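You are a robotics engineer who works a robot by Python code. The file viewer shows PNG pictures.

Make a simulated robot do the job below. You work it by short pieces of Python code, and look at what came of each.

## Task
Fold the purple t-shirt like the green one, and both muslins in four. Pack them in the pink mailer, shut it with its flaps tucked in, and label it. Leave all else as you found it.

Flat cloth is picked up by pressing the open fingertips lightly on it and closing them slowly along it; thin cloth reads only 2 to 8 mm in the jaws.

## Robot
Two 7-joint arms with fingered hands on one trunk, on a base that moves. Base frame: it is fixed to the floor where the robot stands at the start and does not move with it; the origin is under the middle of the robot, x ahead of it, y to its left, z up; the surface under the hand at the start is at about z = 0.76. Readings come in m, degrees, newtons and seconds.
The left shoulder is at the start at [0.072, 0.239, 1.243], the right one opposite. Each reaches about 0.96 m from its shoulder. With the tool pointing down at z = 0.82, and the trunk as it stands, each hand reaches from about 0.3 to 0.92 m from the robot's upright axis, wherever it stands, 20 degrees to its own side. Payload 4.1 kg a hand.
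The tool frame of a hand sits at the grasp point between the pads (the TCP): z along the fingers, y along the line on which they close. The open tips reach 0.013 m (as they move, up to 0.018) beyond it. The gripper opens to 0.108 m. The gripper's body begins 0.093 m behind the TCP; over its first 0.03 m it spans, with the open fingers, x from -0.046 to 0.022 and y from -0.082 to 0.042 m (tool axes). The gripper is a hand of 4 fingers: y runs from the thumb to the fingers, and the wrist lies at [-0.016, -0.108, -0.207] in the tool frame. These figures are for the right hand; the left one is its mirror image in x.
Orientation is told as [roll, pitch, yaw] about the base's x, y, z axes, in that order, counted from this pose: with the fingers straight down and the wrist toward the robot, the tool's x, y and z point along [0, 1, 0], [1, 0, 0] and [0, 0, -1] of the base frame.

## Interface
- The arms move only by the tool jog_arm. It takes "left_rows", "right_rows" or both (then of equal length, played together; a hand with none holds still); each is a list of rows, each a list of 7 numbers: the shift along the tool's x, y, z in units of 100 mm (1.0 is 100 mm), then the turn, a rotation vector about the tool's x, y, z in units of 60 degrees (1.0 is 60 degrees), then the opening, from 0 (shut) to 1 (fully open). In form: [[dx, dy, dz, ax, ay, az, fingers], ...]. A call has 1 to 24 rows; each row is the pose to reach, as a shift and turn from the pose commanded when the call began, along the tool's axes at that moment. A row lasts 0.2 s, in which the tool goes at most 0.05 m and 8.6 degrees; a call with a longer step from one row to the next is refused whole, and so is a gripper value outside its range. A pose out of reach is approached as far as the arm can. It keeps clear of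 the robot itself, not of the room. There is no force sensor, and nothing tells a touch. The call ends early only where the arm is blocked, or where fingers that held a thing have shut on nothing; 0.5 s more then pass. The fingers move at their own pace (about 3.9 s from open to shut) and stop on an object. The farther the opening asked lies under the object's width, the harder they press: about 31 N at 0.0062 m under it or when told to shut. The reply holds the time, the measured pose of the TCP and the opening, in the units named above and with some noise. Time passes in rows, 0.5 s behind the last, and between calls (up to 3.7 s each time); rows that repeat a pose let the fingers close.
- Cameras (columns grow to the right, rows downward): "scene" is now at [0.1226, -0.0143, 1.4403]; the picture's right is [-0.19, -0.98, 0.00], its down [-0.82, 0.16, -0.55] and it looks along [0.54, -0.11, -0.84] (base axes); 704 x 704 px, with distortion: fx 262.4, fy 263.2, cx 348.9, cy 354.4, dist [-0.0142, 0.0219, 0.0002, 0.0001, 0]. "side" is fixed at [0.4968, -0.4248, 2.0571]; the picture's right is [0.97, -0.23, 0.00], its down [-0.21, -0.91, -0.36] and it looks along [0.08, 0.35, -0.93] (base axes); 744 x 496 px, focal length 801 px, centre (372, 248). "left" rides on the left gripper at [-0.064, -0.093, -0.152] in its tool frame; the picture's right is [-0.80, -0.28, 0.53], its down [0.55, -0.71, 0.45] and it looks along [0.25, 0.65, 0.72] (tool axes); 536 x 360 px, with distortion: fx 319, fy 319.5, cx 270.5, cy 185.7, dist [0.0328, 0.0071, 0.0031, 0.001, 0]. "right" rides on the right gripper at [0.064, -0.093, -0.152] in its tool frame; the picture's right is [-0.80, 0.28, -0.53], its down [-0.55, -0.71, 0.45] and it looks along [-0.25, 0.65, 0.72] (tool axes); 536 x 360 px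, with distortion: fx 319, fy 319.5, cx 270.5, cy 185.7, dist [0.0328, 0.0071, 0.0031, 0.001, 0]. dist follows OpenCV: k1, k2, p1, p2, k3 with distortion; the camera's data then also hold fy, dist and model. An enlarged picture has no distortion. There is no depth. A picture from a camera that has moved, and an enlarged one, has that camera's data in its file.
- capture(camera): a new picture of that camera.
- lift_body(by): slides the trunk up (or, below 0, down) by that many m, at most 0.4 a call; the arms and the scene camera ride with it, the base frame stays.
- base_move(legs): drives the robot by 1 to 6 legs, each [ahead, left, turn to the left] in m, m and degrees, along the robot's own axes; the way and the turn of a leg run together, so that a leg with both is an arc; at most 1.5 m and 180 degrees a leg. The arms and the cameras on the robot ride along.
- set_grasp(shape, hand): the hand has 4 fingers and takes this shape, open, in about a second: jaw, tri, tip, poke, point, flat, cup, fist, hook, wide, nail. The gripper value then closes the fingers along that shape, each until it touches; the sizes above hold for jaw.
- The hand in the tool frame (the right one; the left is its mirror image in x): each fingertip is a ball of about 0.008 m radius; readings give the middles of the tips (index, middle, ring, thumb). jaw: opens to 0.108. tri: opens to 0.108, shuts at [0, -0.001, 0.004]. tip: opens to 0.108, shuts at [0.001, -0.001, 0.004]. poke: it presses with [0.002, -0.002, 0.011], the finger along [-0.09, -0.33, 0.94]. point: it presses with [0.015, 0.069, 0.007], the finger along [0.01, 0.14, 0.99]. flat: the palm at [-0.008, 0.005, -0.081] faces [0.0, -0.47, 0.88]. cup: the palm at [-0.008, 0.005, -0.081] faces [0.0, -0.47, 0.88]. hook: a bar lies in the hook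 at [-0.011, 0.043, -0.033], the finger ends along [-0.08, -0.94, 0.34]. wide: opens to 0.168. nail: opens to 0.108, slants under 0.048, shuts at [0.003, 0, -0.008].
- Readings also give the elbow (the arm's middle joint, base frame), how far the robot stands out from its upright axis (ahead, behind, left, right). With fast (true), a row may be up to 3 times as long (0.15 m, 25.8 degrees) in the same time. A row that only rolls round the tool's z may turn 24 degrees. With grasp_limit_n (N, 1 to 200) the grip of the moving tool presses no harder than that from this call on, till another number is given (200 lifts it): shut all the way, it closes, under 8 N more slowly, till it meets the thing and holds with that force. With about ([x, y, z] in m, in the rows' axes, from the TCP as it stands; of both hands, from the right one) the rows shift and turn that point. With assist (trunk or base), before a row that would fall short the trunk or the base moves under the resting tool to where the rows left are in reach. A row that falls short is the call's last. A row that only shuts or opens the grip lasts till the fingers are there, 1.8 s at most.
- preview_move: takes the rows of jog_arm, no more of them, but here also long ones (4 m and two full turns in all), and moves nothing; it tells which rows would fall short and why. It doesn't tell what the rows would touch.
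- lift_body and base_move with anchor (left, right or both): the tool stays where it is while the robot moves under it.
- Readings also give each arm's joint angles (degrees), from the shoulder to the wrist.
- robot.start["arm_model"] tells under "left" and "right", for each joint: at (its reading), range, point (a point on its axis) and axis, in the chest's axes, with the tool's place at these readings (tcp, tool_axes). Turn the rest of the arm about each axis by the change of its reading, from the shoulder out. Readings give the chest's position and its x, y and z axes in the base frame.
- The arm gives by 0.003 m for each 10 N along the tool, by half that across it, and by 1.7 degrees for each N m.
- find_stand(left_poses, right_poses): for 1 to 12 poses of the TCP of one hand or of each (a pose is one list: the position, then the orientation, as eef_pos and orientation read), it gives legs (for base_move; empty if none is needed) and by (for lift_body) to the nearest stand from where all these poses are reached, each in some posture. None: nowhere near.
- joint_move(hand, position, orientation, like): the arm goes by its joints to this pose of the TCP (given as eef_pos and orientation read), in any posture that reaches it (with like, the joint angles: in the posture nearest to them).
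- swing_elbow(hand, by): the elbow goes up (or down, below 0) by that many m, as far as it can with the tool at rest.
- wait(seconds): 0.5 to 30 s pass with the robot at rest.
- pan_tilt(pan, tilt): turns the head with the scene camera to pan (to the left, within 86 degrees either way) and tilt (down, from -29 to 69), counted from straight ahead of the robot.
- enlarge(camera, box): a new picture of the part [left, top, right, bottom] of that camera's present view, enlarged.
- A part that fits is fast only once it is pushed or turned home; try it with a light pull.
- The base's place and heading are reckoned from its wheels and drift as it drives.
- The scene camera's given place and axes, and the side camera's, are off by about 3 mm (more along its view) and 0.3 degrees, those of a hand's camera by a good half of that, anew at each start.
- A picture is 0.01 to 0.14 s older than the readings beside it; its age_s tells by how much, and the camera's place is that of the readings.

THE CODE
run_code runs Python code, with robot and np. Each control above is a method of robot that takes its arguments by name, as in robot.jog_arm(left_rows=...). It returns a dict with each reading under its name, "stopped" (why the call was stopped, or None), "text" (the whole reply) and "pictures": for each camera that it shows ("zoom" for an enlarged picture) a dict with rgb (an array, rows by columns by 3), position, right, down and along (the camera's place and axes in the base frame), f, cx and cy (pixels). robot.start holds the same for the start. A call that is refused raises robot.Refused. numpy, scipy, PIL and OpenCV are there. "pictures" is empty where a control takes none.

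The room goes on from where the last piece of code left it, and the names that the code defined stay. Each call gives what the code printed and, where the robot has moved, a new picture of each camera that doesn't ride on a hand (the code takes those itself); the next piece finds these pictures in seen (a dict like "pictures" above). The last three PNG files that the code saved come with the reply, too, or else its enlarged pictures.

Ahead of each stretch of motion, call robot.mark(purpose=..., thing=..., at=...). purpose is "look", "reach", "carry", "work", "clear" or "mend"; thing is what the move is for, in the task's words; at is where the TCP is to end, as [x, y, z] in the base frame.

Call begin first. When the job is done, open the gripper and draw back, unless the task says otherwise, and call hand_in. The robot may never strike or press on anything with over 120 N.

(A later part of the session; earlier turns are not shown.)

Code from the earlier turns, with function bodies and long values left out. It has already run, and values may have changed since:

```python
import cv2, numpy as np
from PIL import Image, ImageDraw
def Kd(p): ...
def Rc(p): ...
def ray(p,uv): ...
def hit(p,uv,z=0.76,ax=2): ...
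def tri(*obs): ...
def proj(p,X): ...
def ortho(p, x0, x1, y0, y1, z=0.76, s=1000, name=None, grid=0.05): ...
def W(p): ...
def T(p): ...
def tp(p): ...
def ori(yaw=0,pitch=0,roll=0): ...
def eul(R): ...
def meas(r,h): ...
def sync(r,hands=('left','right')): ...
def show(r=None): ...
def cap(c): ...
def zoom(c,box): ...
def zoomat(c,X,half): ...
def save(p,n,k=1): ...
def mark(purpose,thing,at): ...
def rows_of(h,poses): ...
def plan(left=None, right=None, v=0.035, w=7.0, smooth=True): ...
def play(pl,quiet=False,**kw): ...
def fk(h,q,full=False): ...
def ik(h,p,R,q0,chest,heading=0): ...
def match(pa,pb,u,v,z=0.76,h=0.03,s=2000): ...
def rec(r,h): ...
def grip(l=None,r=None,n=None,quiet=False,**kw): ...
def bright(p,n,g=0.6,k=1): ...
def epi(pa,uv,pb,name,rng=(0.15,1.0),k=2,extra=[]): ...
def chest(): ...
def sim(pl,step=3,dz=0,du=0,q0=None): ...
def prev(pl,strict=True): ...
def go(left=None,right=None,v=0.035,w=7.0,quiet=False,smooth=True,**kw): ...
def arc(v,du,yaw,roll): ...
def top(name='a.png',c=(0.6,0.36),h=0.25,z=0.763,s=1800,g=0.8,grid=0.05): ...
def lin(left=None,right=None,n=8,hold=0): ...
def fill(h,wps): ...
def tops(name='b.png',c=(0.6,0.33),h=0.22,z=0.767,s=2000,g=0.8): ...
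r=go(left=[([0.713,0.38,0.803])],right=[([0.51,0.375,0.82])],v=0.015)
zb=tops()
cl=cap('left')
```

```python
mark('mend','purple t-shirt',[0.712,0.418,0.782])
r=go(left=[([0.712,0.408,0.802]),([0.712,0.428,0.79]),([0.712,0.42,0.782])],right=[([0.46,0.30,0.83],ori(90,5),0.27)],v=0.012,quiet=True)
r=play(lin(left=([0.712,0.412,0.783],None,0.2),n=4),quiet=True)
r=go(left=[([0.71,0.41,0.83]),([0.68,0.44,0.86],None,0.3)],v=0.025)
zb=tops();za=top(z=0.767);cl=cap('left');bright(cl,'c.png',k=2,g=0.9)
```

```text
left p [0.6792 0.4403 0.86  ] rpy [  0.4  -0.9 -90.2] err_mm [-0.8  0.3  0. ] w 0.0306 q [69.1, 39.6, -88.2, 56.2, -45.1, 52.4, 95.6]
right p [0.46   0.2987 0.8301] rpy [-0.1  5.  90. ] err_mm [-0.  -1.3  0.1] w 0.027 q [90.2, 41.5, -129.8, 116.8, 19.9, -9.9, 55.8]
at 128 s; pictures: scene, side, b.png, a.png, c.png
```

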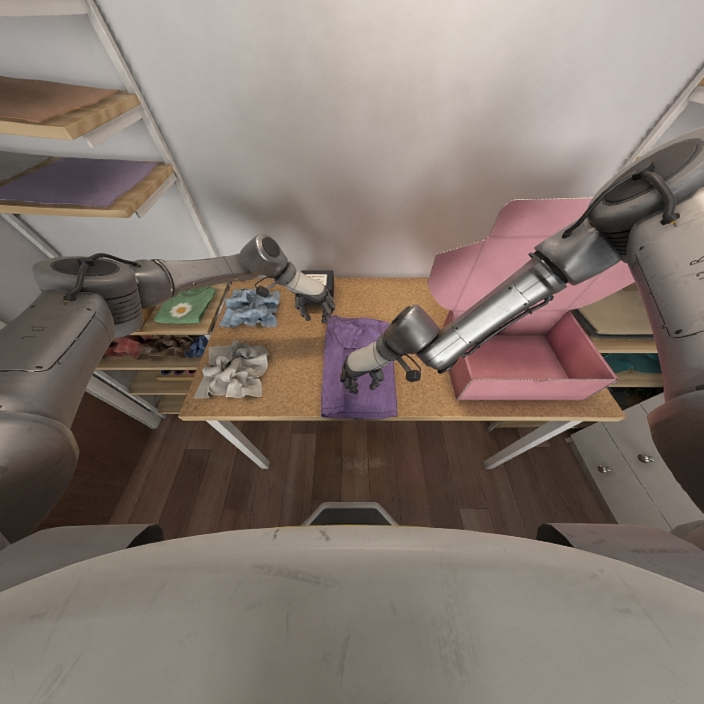

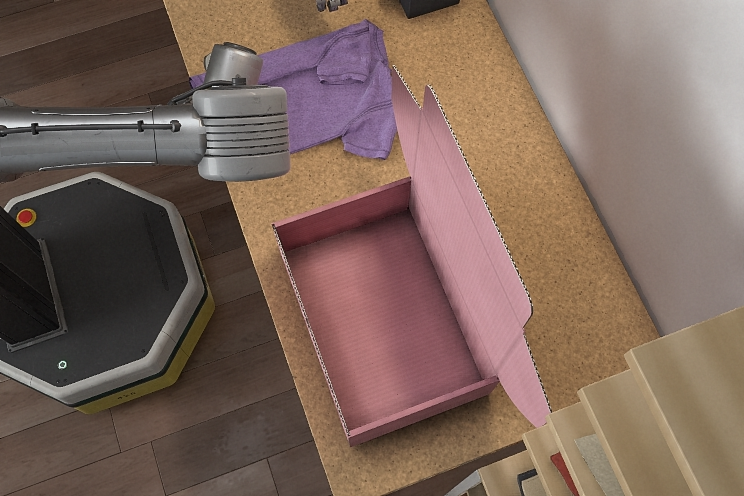

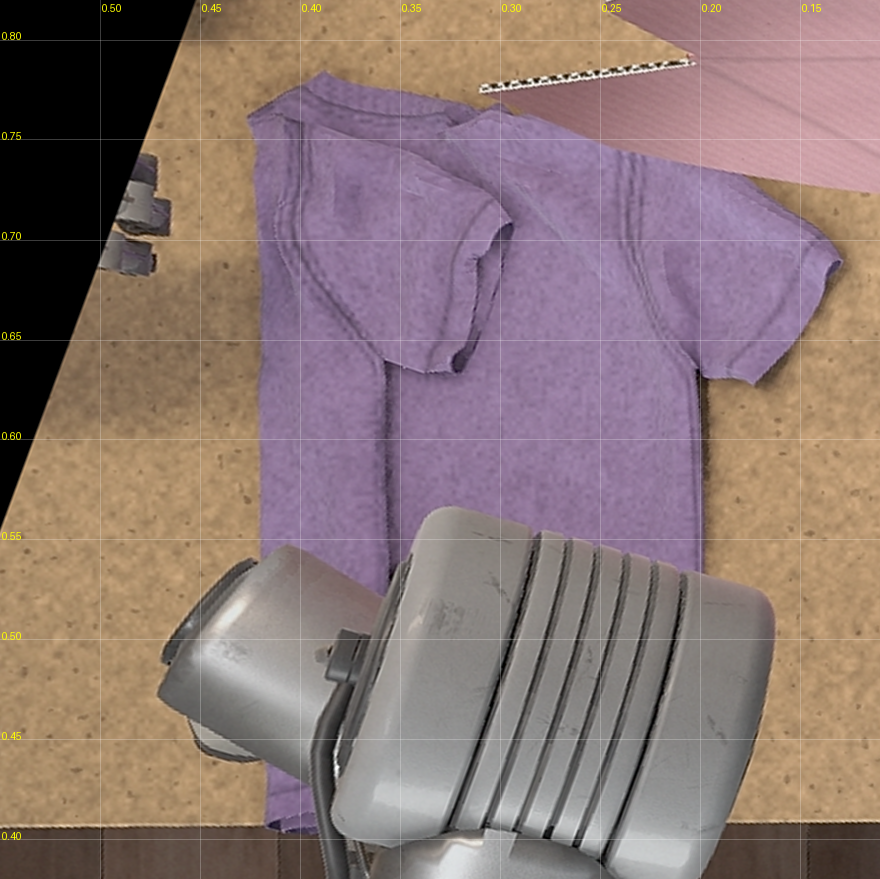

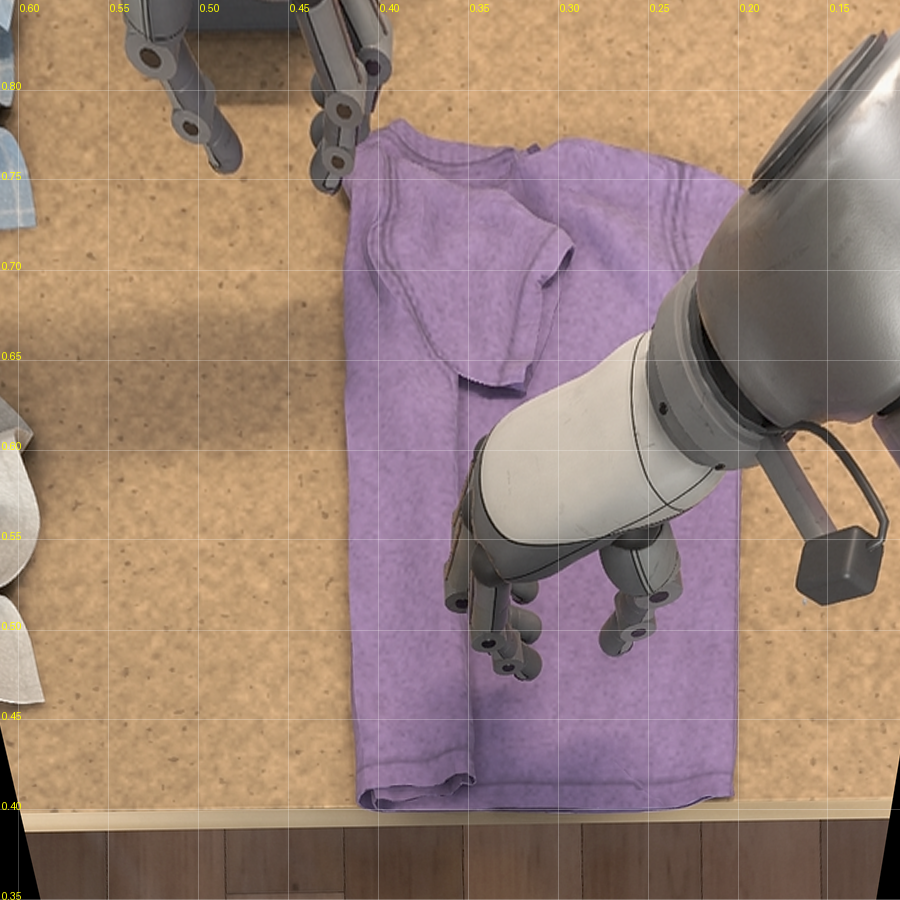

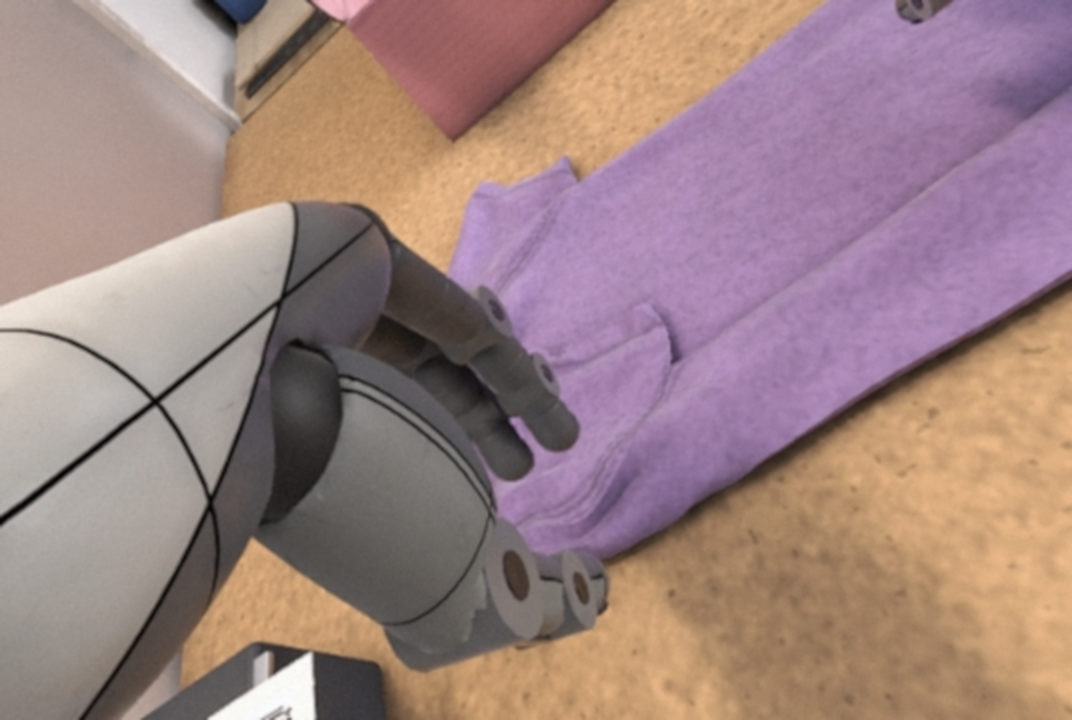

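```python
pl=plan(left=[([0.675,0.24,0.84],ori(-85,-1),0.27),([0.674,0.172,0.81],ori(-85,-1.5)),([0.674,0.168,0.7725])],
        right=[([0.44,0.25,0.82],ori(90,0),0.23),([0.428,0.227,0.80],ori(90,-1.5)),([0.428,0.226,0.7725])],v=[0.035,0.025,0.012])
sim(pl,step=4);prev(pl)
mark('reach','purple t-shirt',[0.674,0.168,0.7725])
r=play(pl);rec(r,'left');rec(r,'right')
cr=cap('right');bright(cr,'c.png',k=1.5,g=0.9);cl=cap('left');bright(cl,'b.png',k=1.5,g=0.9)
```

```text
l 0 [0.68  0.428 0.859] [ 69.  38. -89.  54. -45.  52.  96.] 
l 4 [0.677 0.301 0.846] [ 72.  25. -92.  50. -46.  45. 107.] 
l 8 [0.674 0.191 0.819] [ 73.   7. -93.  31. -44.  44. 107.] 
l 12 [0.674 0.168 0.777] [  70.   -6. -111.    8.  -19.   50.   94.] 
l 13 [0.674 0.168 0.772] [  71.   -6. -129.   10.    1.   48.   92.] 
r 0 [0.459 0.297 0.829] [  89.   42. -130.  116.   20.   -9.   56.] 
r 4 [0.446 0.265 0.823] [  84.   49. -128.  118.   15.   -8.   52.] 
r 8 [0.431 0.234 0.806] [  77.   54. -126.  119.   10.   -6.   49.] 
r 12 [0.428 0.226 0.775] [  72.   54. -124.  115.    9.   -5.   47.] 
r 13 [0.428 0.226 0.772] [  71.   54. -124.  115.    8.   -5.   47.] 
left p [0.6755 0.1664 0.7748] rpy [  0.1  -1.2 -84.9] err_mm [ 1.5 -1.6  2.3] w 0.03 q [70.2, -7.4, -115.3, 5.8, -14.2, 50.4, 93.6]
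right p [0.4273 0.2239 0.7744] rpy [ 0.1 -1.7 90.1] err_mm [-0.7 -2.1  1.9] w 0.0261 q [71.9, 54.2, -123.7, 115.5, 8.9, -5.1, 46.5]
0.03 [[-0.0094, 0.0227, 0.0041], [0.0106, 0.0231, 0.0039], [0.0272, 0.0239, -0.0006], [0.0023, -0.0239, 0.0033]]
0.0261 [[0.0087, 0.0198, 0.0045], [-0.0098, 0.0195, 0.0038], [-0.0281, 0.0211, 0.0001], [-0.001, -0.0223, 0.0023]]
at 131 s; pictures: scene, side, c.png, b.png
```

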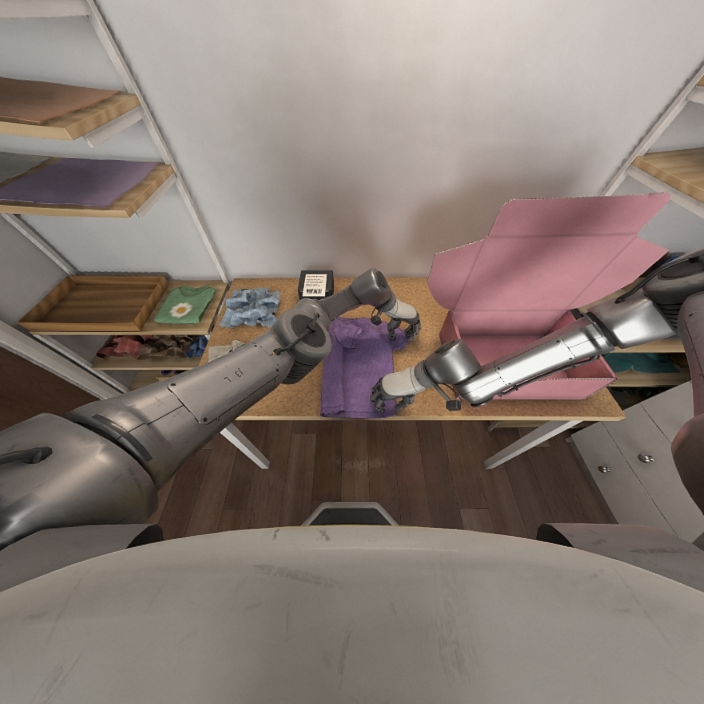

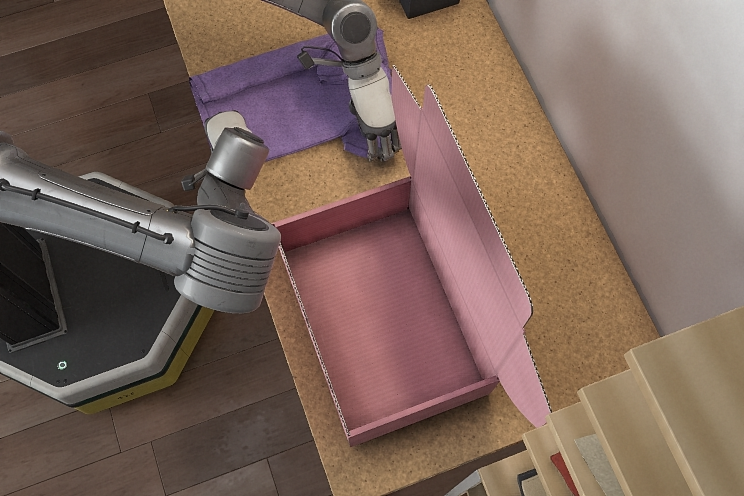

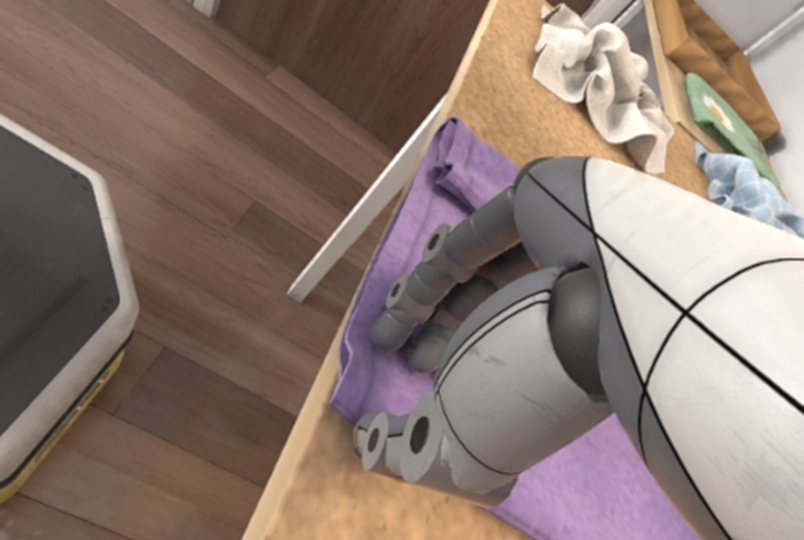

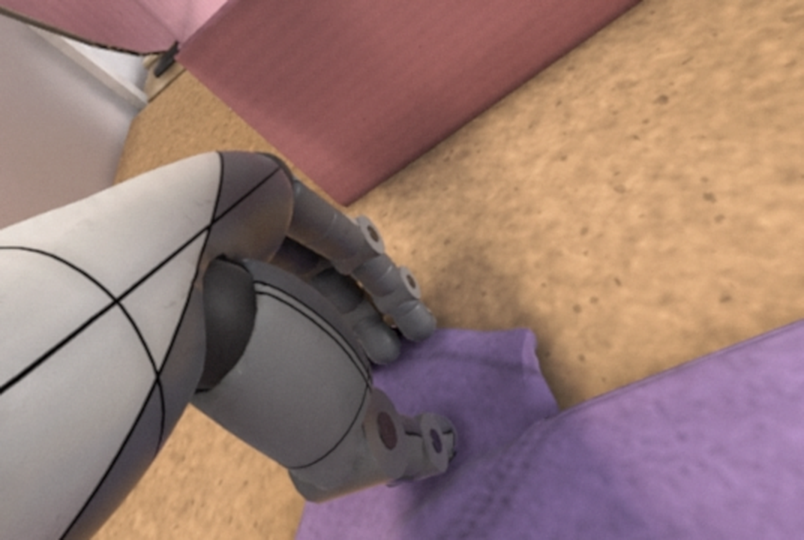

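```python
mark('work','purple t-shirt',[0.674,0.183,0.773])
r=play(lin(left=([0.674,0.182,0.773],None,0),right=([0.428,0.235,0.773],None,0),n=8,hold=1));rec(r,'left');rec(r,'right')
r=go(left=[([0.675,0.195,0.805])],right=[([0.428,0.24,0.79])],v=0.015)
cr=cap('right');bright(cr,'c.png',k=1.5,g=0.9);cl=cap('left');bright(cl,'b.png',k=1.5,g=0.9)
za=zoomat('scene',[0.56,0.26,0.78],0.2);bright(za,'a.png',g=0.8)
```

```text
left p [0.6744 0.1809 0.774 ] rpy [  0.1  -1.6 -84.9] err_mm [ 0.4 -1.1  1. ] w 0.0033 q [73.0, 1.2, -112.8, 23.3, -17.1, 42.0, 95.5]
right p [0.4279 0.2329 0.7746] rpy [ 0.1 -1.6 90.1] err_mm [-0.1 -2.1  1.6] w 0.0033 q [72.2, 53.2, -123.5, 115.7, 9.3, -6.0, 47.0]
0.0033 [[-0.0129, 0.0122, 0.0045], [0.0115, 0.0083, 0.0034], [0.0268, 0.0061, 0.0], [-0.004, 0.0047, -0.0015]]
0.0033 [[0.0105, 0.0086, 0.0051], [-0.0105, 0.007, 0.0035], [-0.0273, 0.004, 0.0002], [0.0028, 0.0007, -0.0014]]
left p [0.6754 0.1951 0.8043] rpy [  0.1  -1.4 -84.9] err_mm [ 0.4  0.1 -0.7] w 0.0 q [78.0, 8.2, -114.0, 36.7, -16.7, 37.1, 98.5]
right p [0.4277 0.2397 0.7904] rpy [ 0.2 -1.5 90.1] err_mm [-0.3 -0.3  0.4] w 0.0003 q [74.5, 53.2, -124.0, 117.8, 10.2, -7.1, 47.9]
at 137 s; pictures: scene, side, c.png, b.png, a.png
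```

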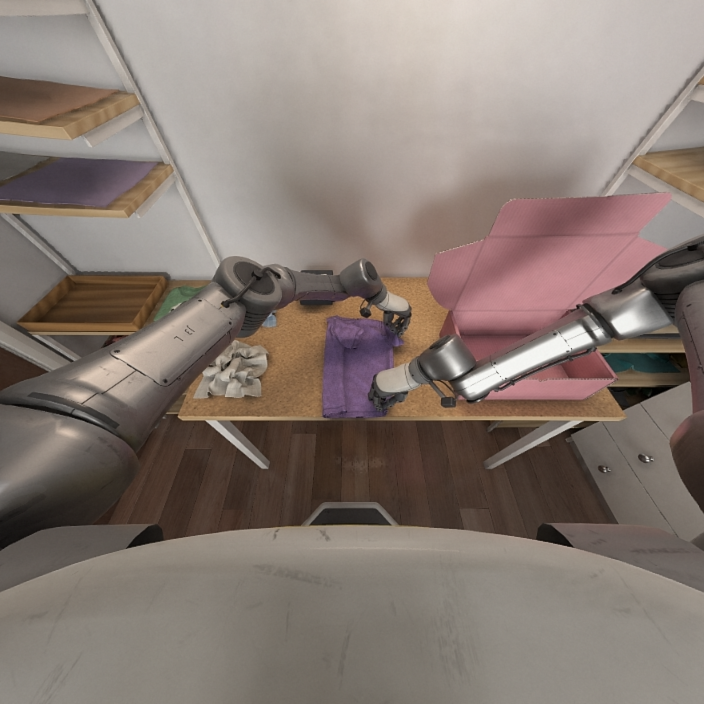

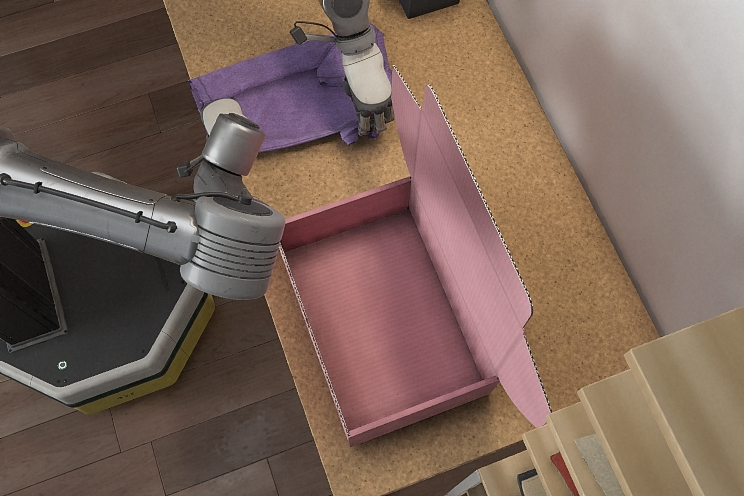

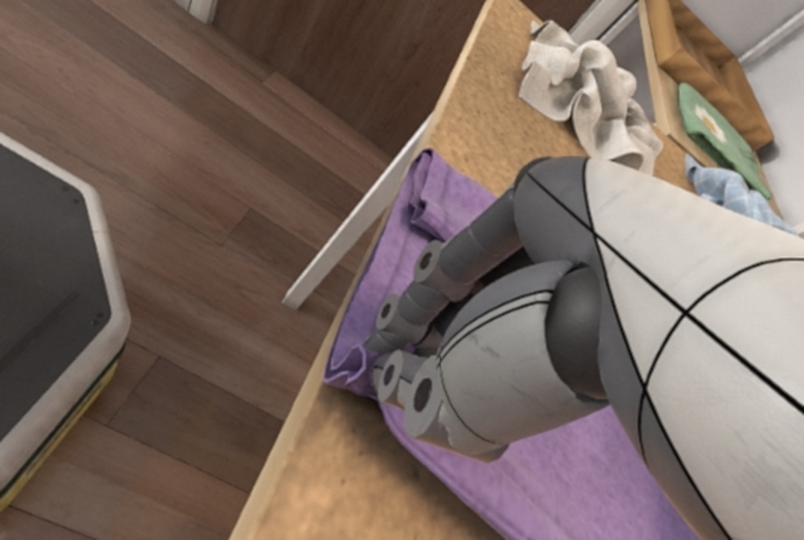

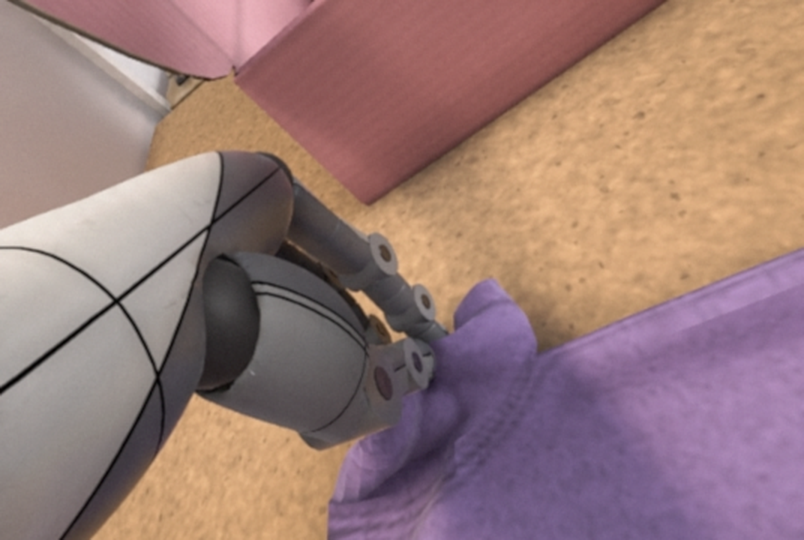

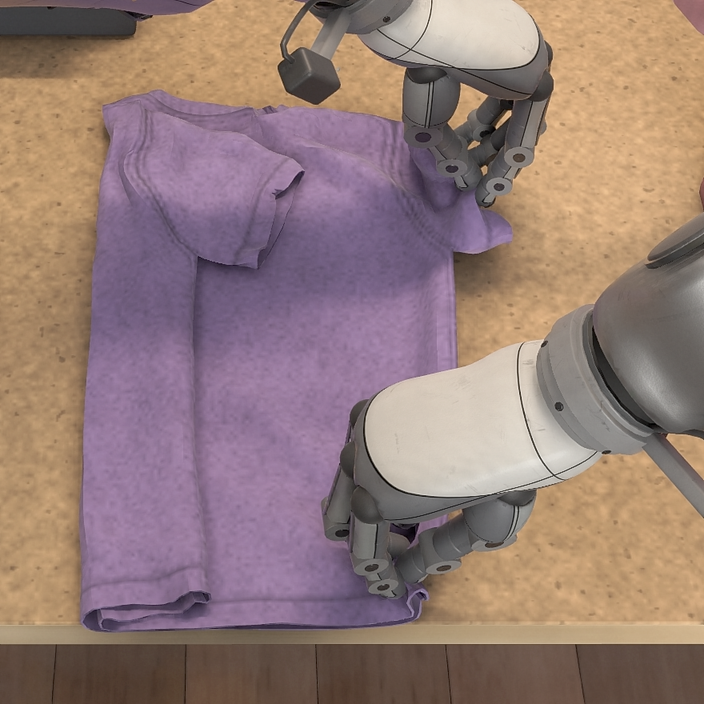

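```python
mark('work','purple t-shirt',[0.678,0.338,0.80])
r=go(left=[([0.677,0.25,0.838],ori(-88,-12)),([0.679,0.30,0.828],ori(-90,-25)),([0.68,0.338,0.80],ori(-92,-35))],
     right=[([0.428,0.25,0.798],ori(90,6)),([0.428,0.26,0.796],ori(90,14)),([0.428,0.268,0.788],ori(90,22))],v=0.015,w=5)
za=top(z=0.767);zb=tops()
zh=zoomat('scene',[0.43,0.26,0.78],0.06);bright(zh,'c.png',g=0.8)
```

```text
left p [0.6806 0.3382 0.7991] rpy [  0.1 -34.8 -92. ] err_mm [ 0.6  0.2 -0.9] w 0.0 q [57.5, 18.9, -90.0, 26.4, -2.4, 67.0, 57.2]
right p [0.4279 0.2671 0.788 ] rpy [-0.1 22.2 89.8] err_mm [-0.1 -0.9  0. ] w 0.0 q [97.2, 28.4, -140.8, 118.3, 26.5, -18.8, 61.5]
at 143 s; pictures: scene, side, a.png, b.png, c.png
```

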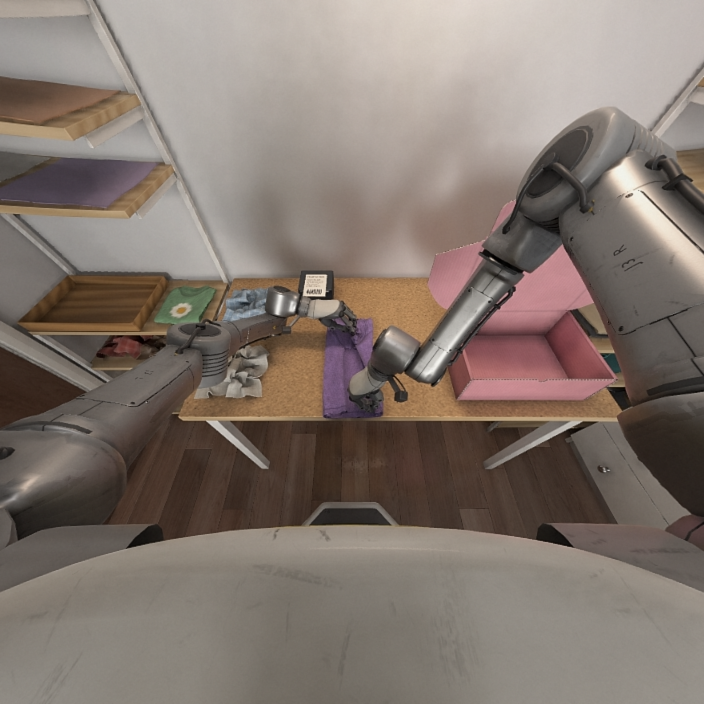

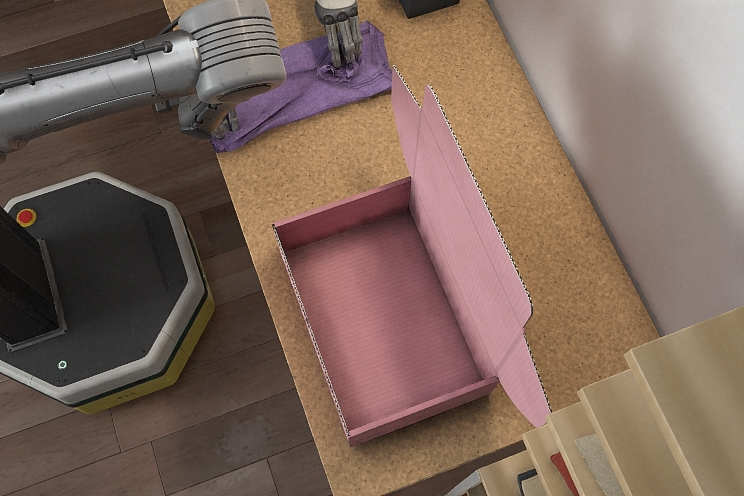

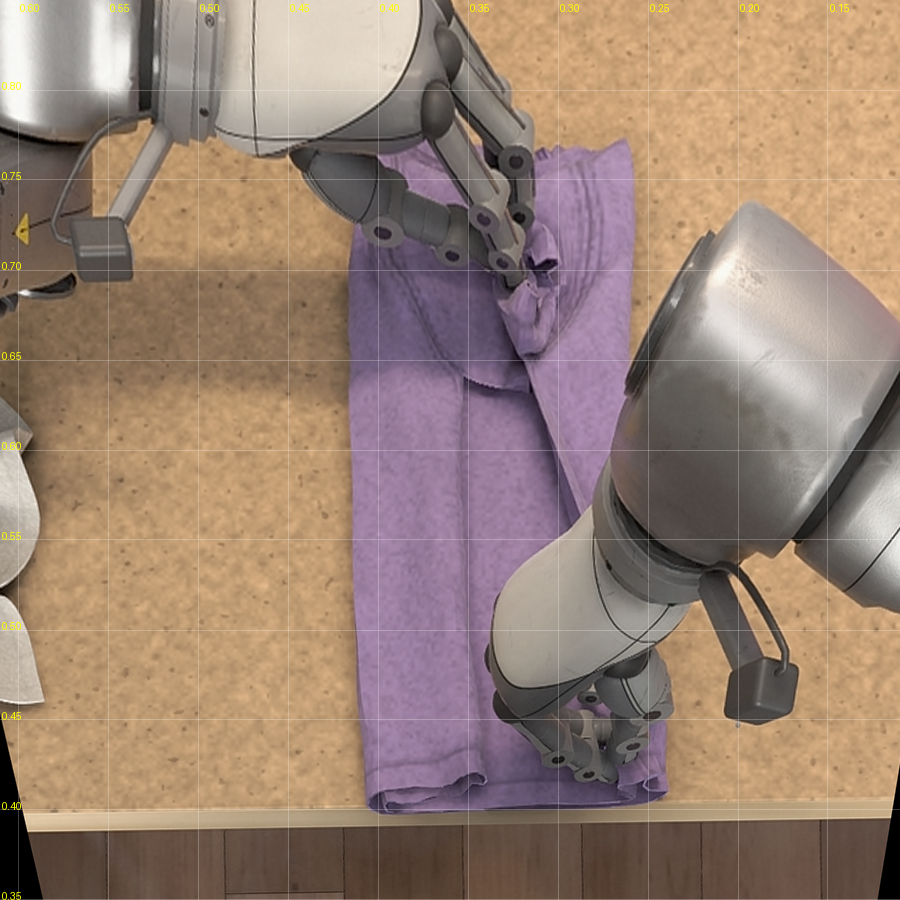

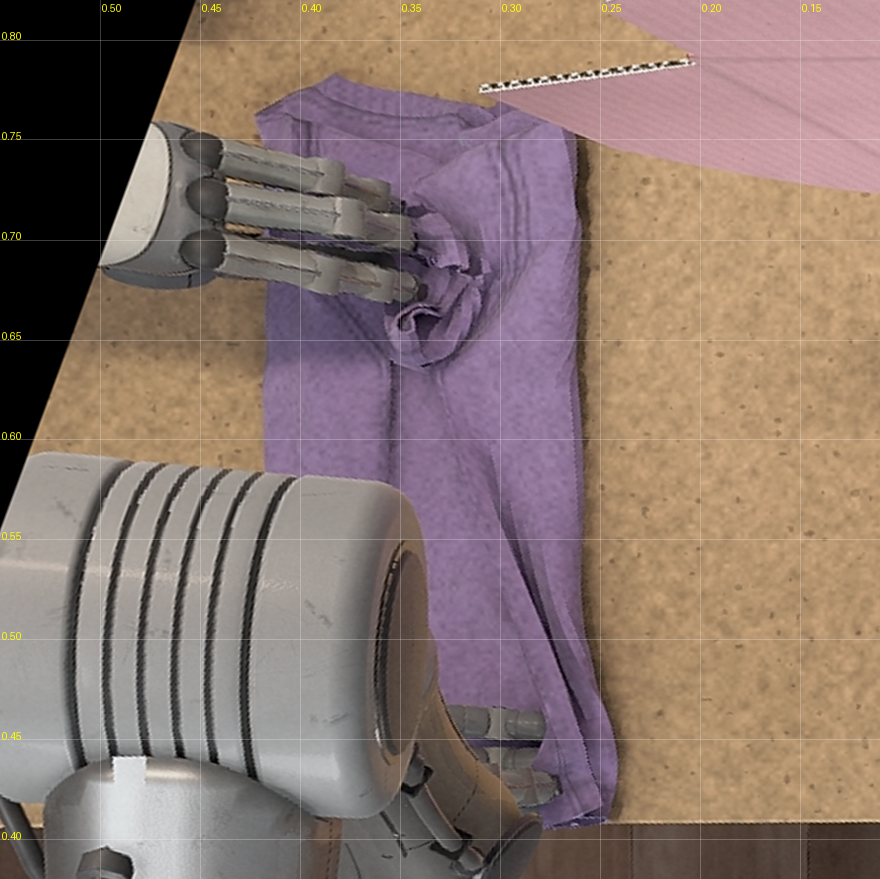

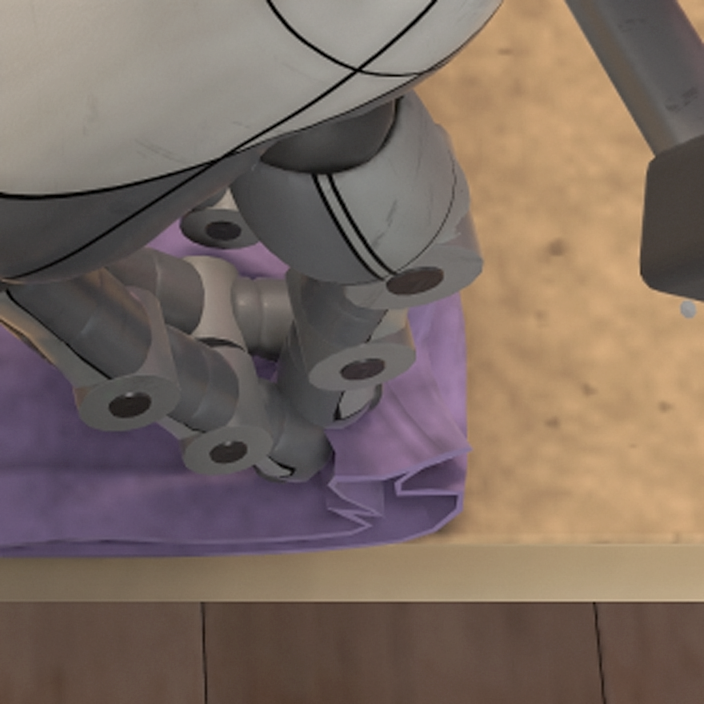

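```python
mark('clear','purple t-shirt',[0.68,0.40,0.85])
r=play(lin(left=([0.68,0.332,0.798],None,0.14),right=([0.428,0.272,0.789],None,0.14),n=4),quiet=True)
r=go(left=[([0.68,0.365,0.812],None,0.18),([0.68,0.42,0.86],ori(-80,-20),0.25)],right=[([0.428,0.285,0.805],None,0.2),([0.425,0.26,0.835],ori(90,0),0.35)],v=[0.015,0.025])
za=top(z=0.767);zb=tops()
z1_=zoomat('scene',[0.69,0.31,0.78],0.07);z2_=zoomat('scene',[0.44,0.26,0.78],0.06)
a=np.hstack([z1_['rgb'],z2_['rgb']]);Image.fromarray((255*(a/255.)**0.8).astype(np.uint8)).save('c.png')
```

```text
left p [0.6801 0.4204 0.8601] rpy [  0.5 -20.1 -80.3] err_mm [0.1 0.4 0.1] w 0.0282 q [63.2, 43.8, -90.9, 65.1, -15.6, 38.1, 77.2]
right p [0.4246 0.2586 0.8352] rpy [ 0.2  0.2 90. ] err_mm [-0.4 -1.4  0.2] w 0.0372 q [83.2, 52.0, -127.5, 122.8, 10.2, -9.7, 54.6]
at 148 s; pictures: scene, side, a.png, b.png, c.png
```

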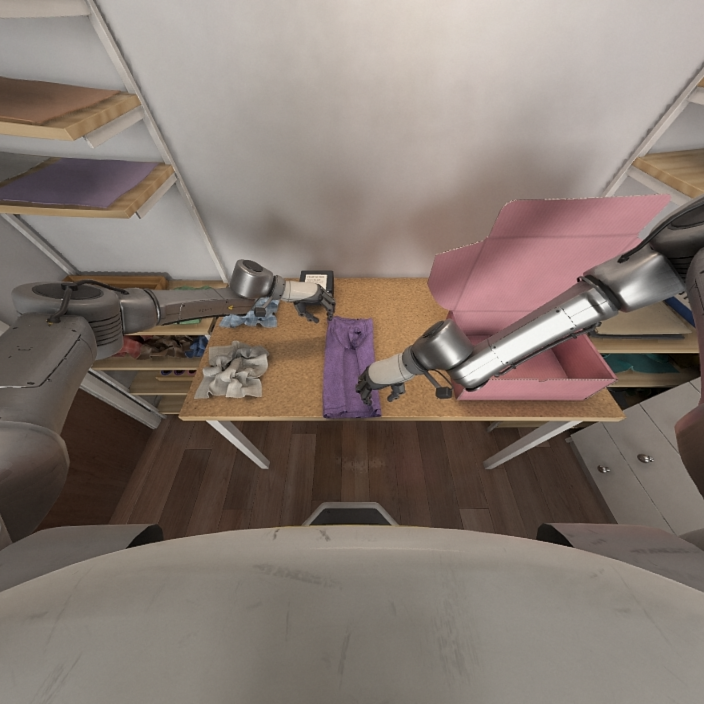

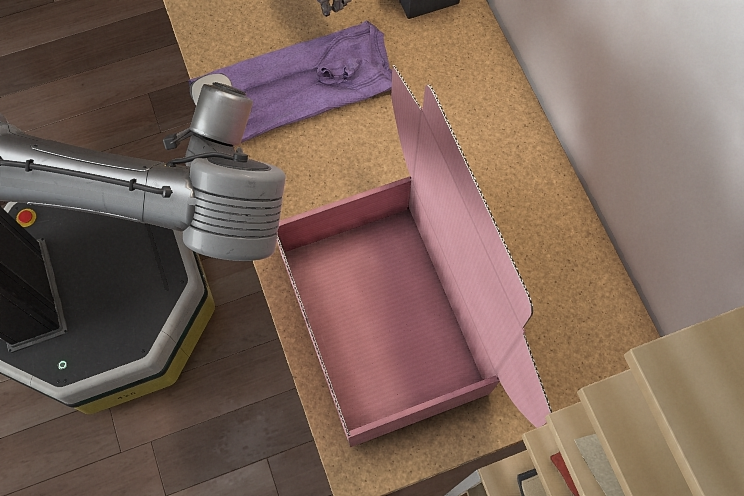

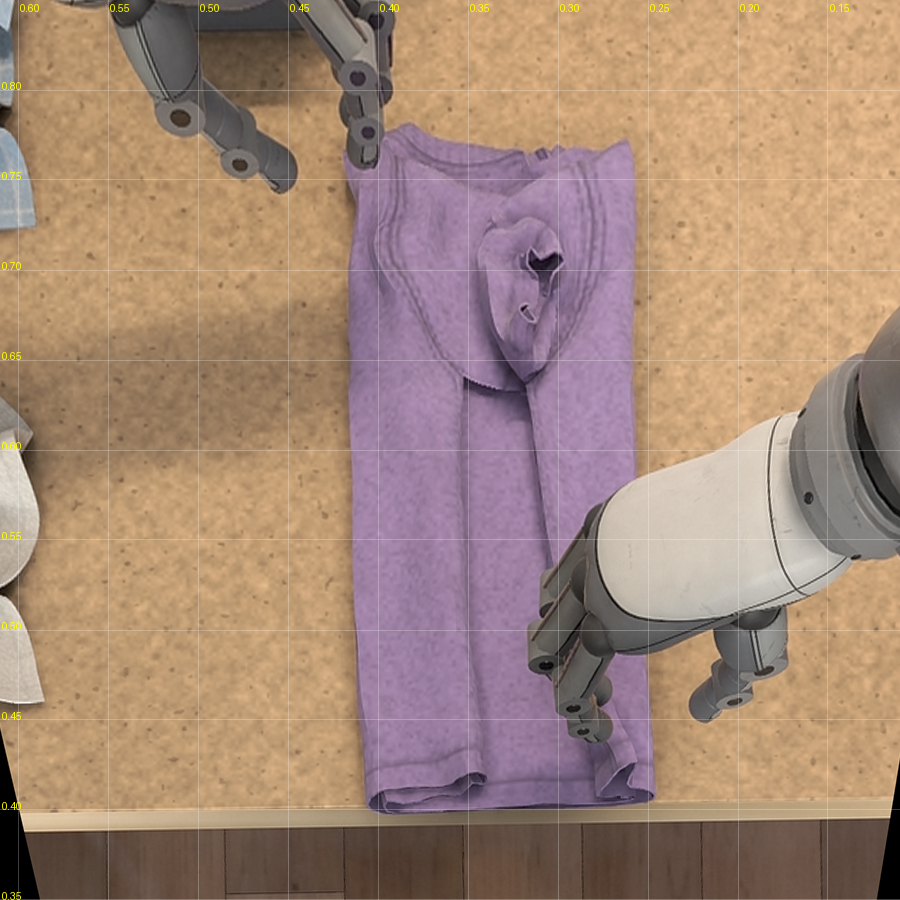

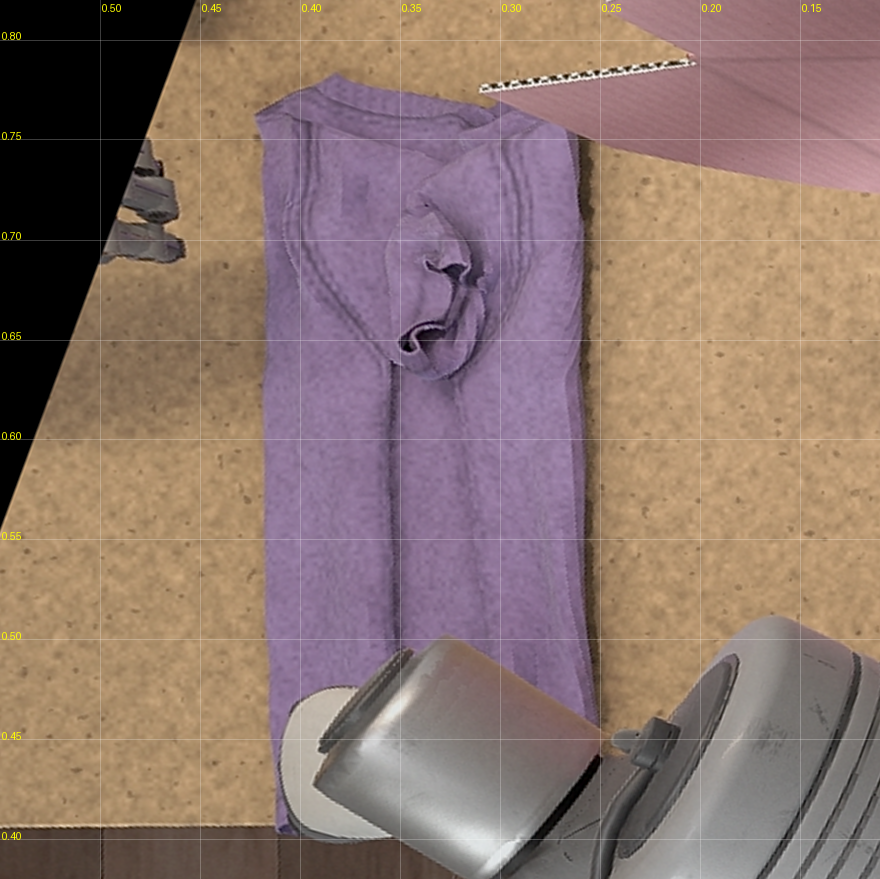

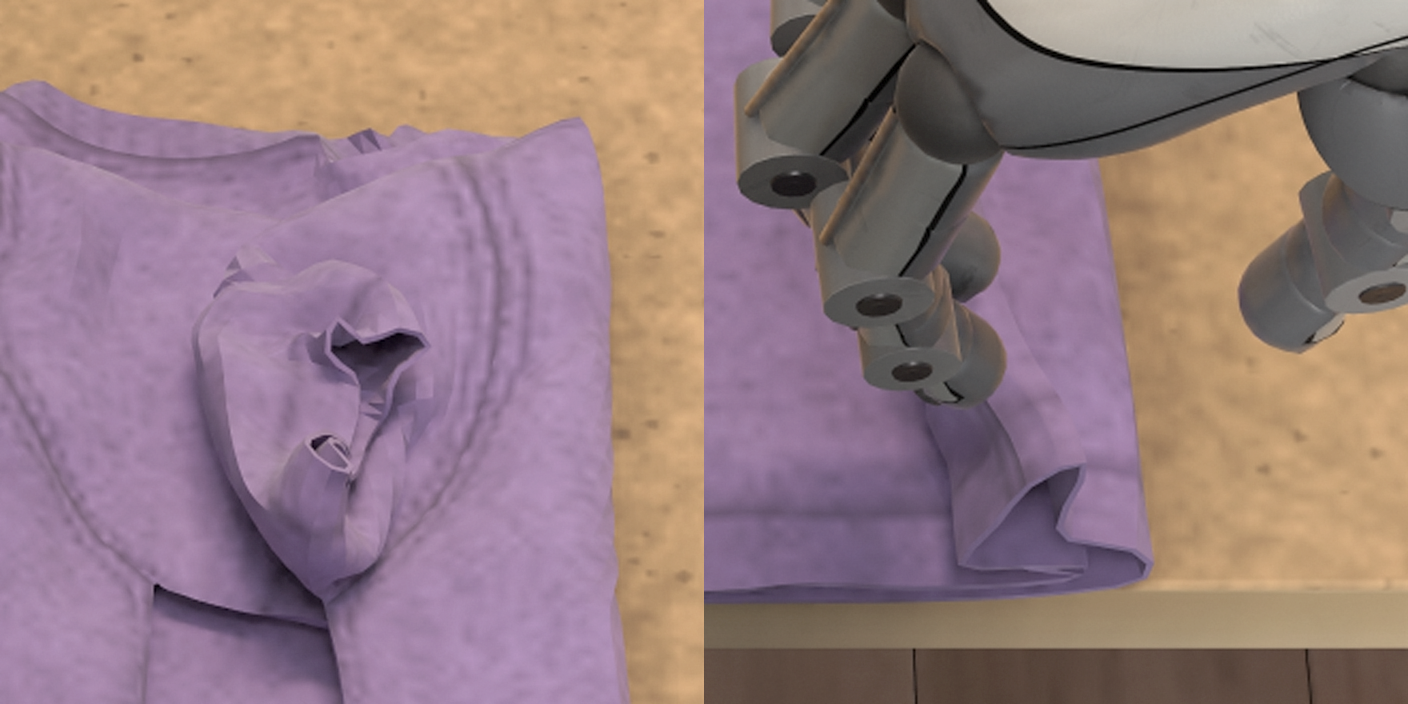

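```python
def sp(u,v,z=0.767): return proj(zb,[u,v,z])[0]
print(tri((z1_,(325,445)),(zb,sp(0.648,0.346))))
print(tri((z1_,(380,335)),(zb,sp(0.687,0.326))))
print(tri((z1_,(360,410)),(zb,sp(0.665,0.323))))
cr=cap('right');bright(cr,'c.png',k=2,g=0.9);cl=cap('left');bright(cl,'b.png',k=2,g=0.9)
```

```text
(array([0.6411, 0.3181, 0.8109]), np.float64(0.00033526645430482366))
(array([0.6812, 0.3068, 0.7977]), np.float64(0.00010549397419226696))
(array([0.6624, 0.3092, 0.7931]), np.float64(0.002783291223318694))
at 148 s; pictures: c.png, b.png
```

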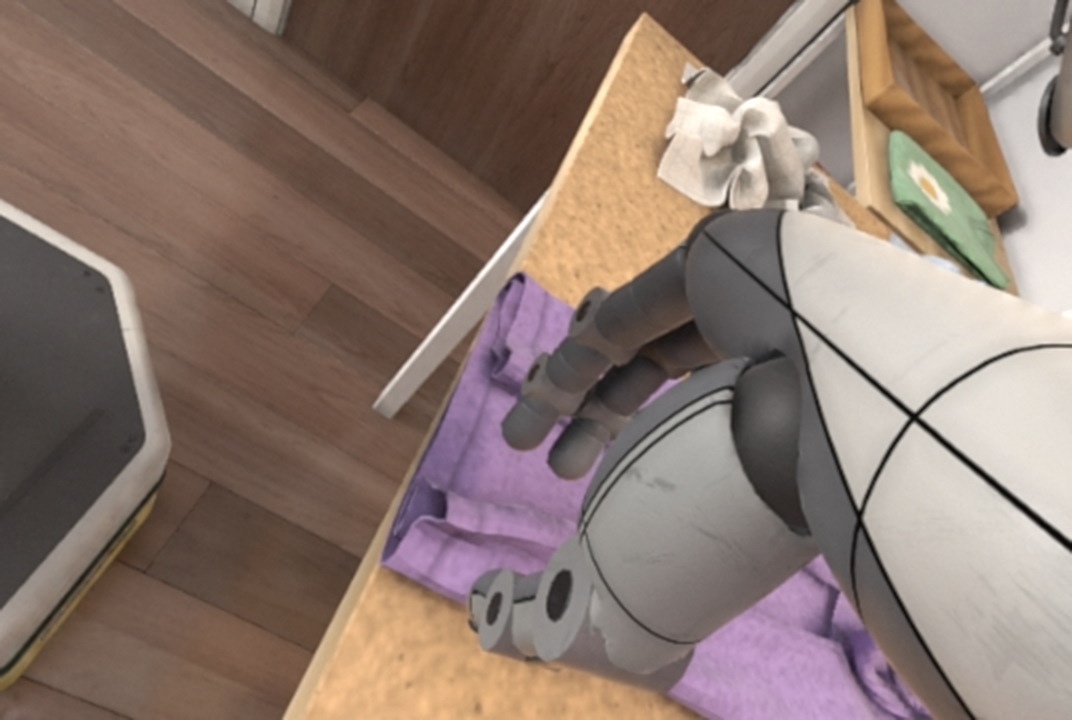

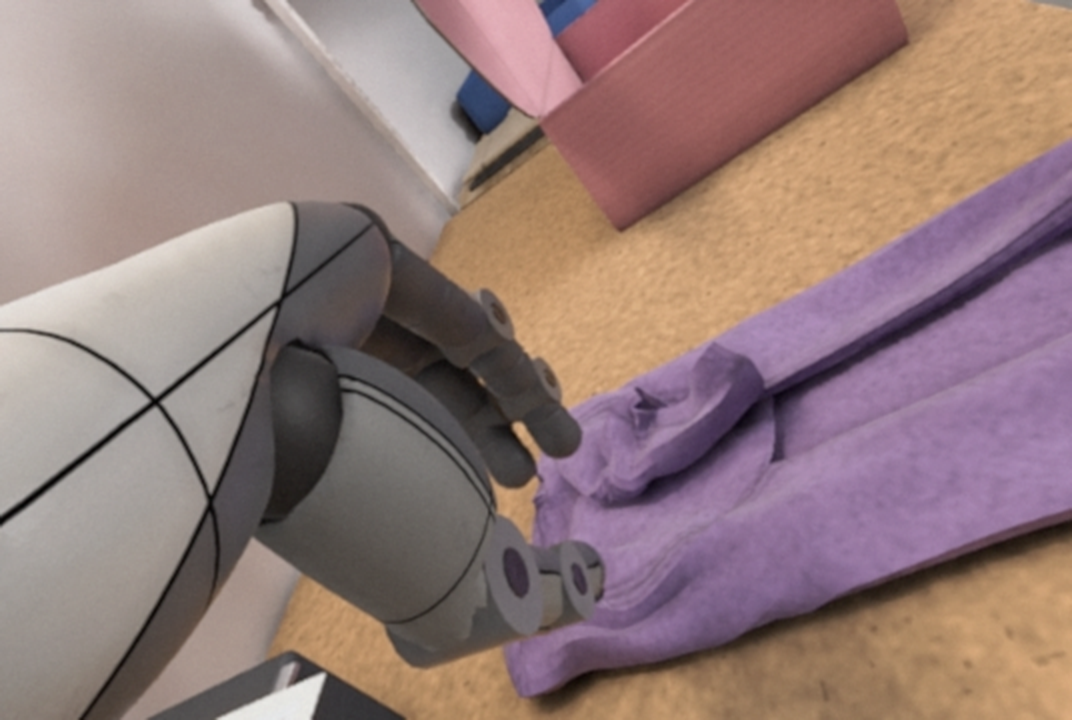

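```python
mark('work','purple t-shirt',[0.664,0.408,0.808])
L=lambda v,z:[0.664,v+0.0362,z+0.0174]
Rr=lambda v,z:[0.422,v+0.0253,z+0.0099]
r=go(left=[(L(0.29,0.825),ori(-90,18),0.6),(L(0.288,0.79),ori(-90,20)),L(0.303,0.791),L(0.325,0.804),L(0.35,0.801),L(0.37,0.792),(L(0.385,0.825),ori(-80,10),0.5)],
     right=[(Rr(0.238,0.815),ori(90,-13),0.35),(Rr(0.238,0.787),ori(90,-15)),Rr(0.25,0.788),Rr(0.265,0.79),Rr(0.278,0.787),Rr(0.288,0.782),(Rr(0.28,0.82),ori(80,-10))],v=[0.03,0.015,0.01,0.012,0.012,0.012,0.025])
za=top(z=0.767);zb=tops()
cl=cap('left');bright(cl,'c.png',k=2,g=0.9)
```

```text
left p [0.6642 0.4209 0.8425] rpy [ -0.   10.1 -80. ] err_mm [ 0.2 -0.3  0.1] w 0.0537 q [85.6, 36.0, -119.9, 65.9, -29.3, 33.5, 108.1]
right p [0.4212 0.3036 0.8305] rpy [  0.1 -10.2  80.1] err_mm [-0.8 -1.7  0.6] w 0.0375 q [63.4, 53.7, -108.5, 123.5, 4.5, -17.9, 55.9]
at 152 s; pictures: scene, side, a.png, b.png, c.png
```

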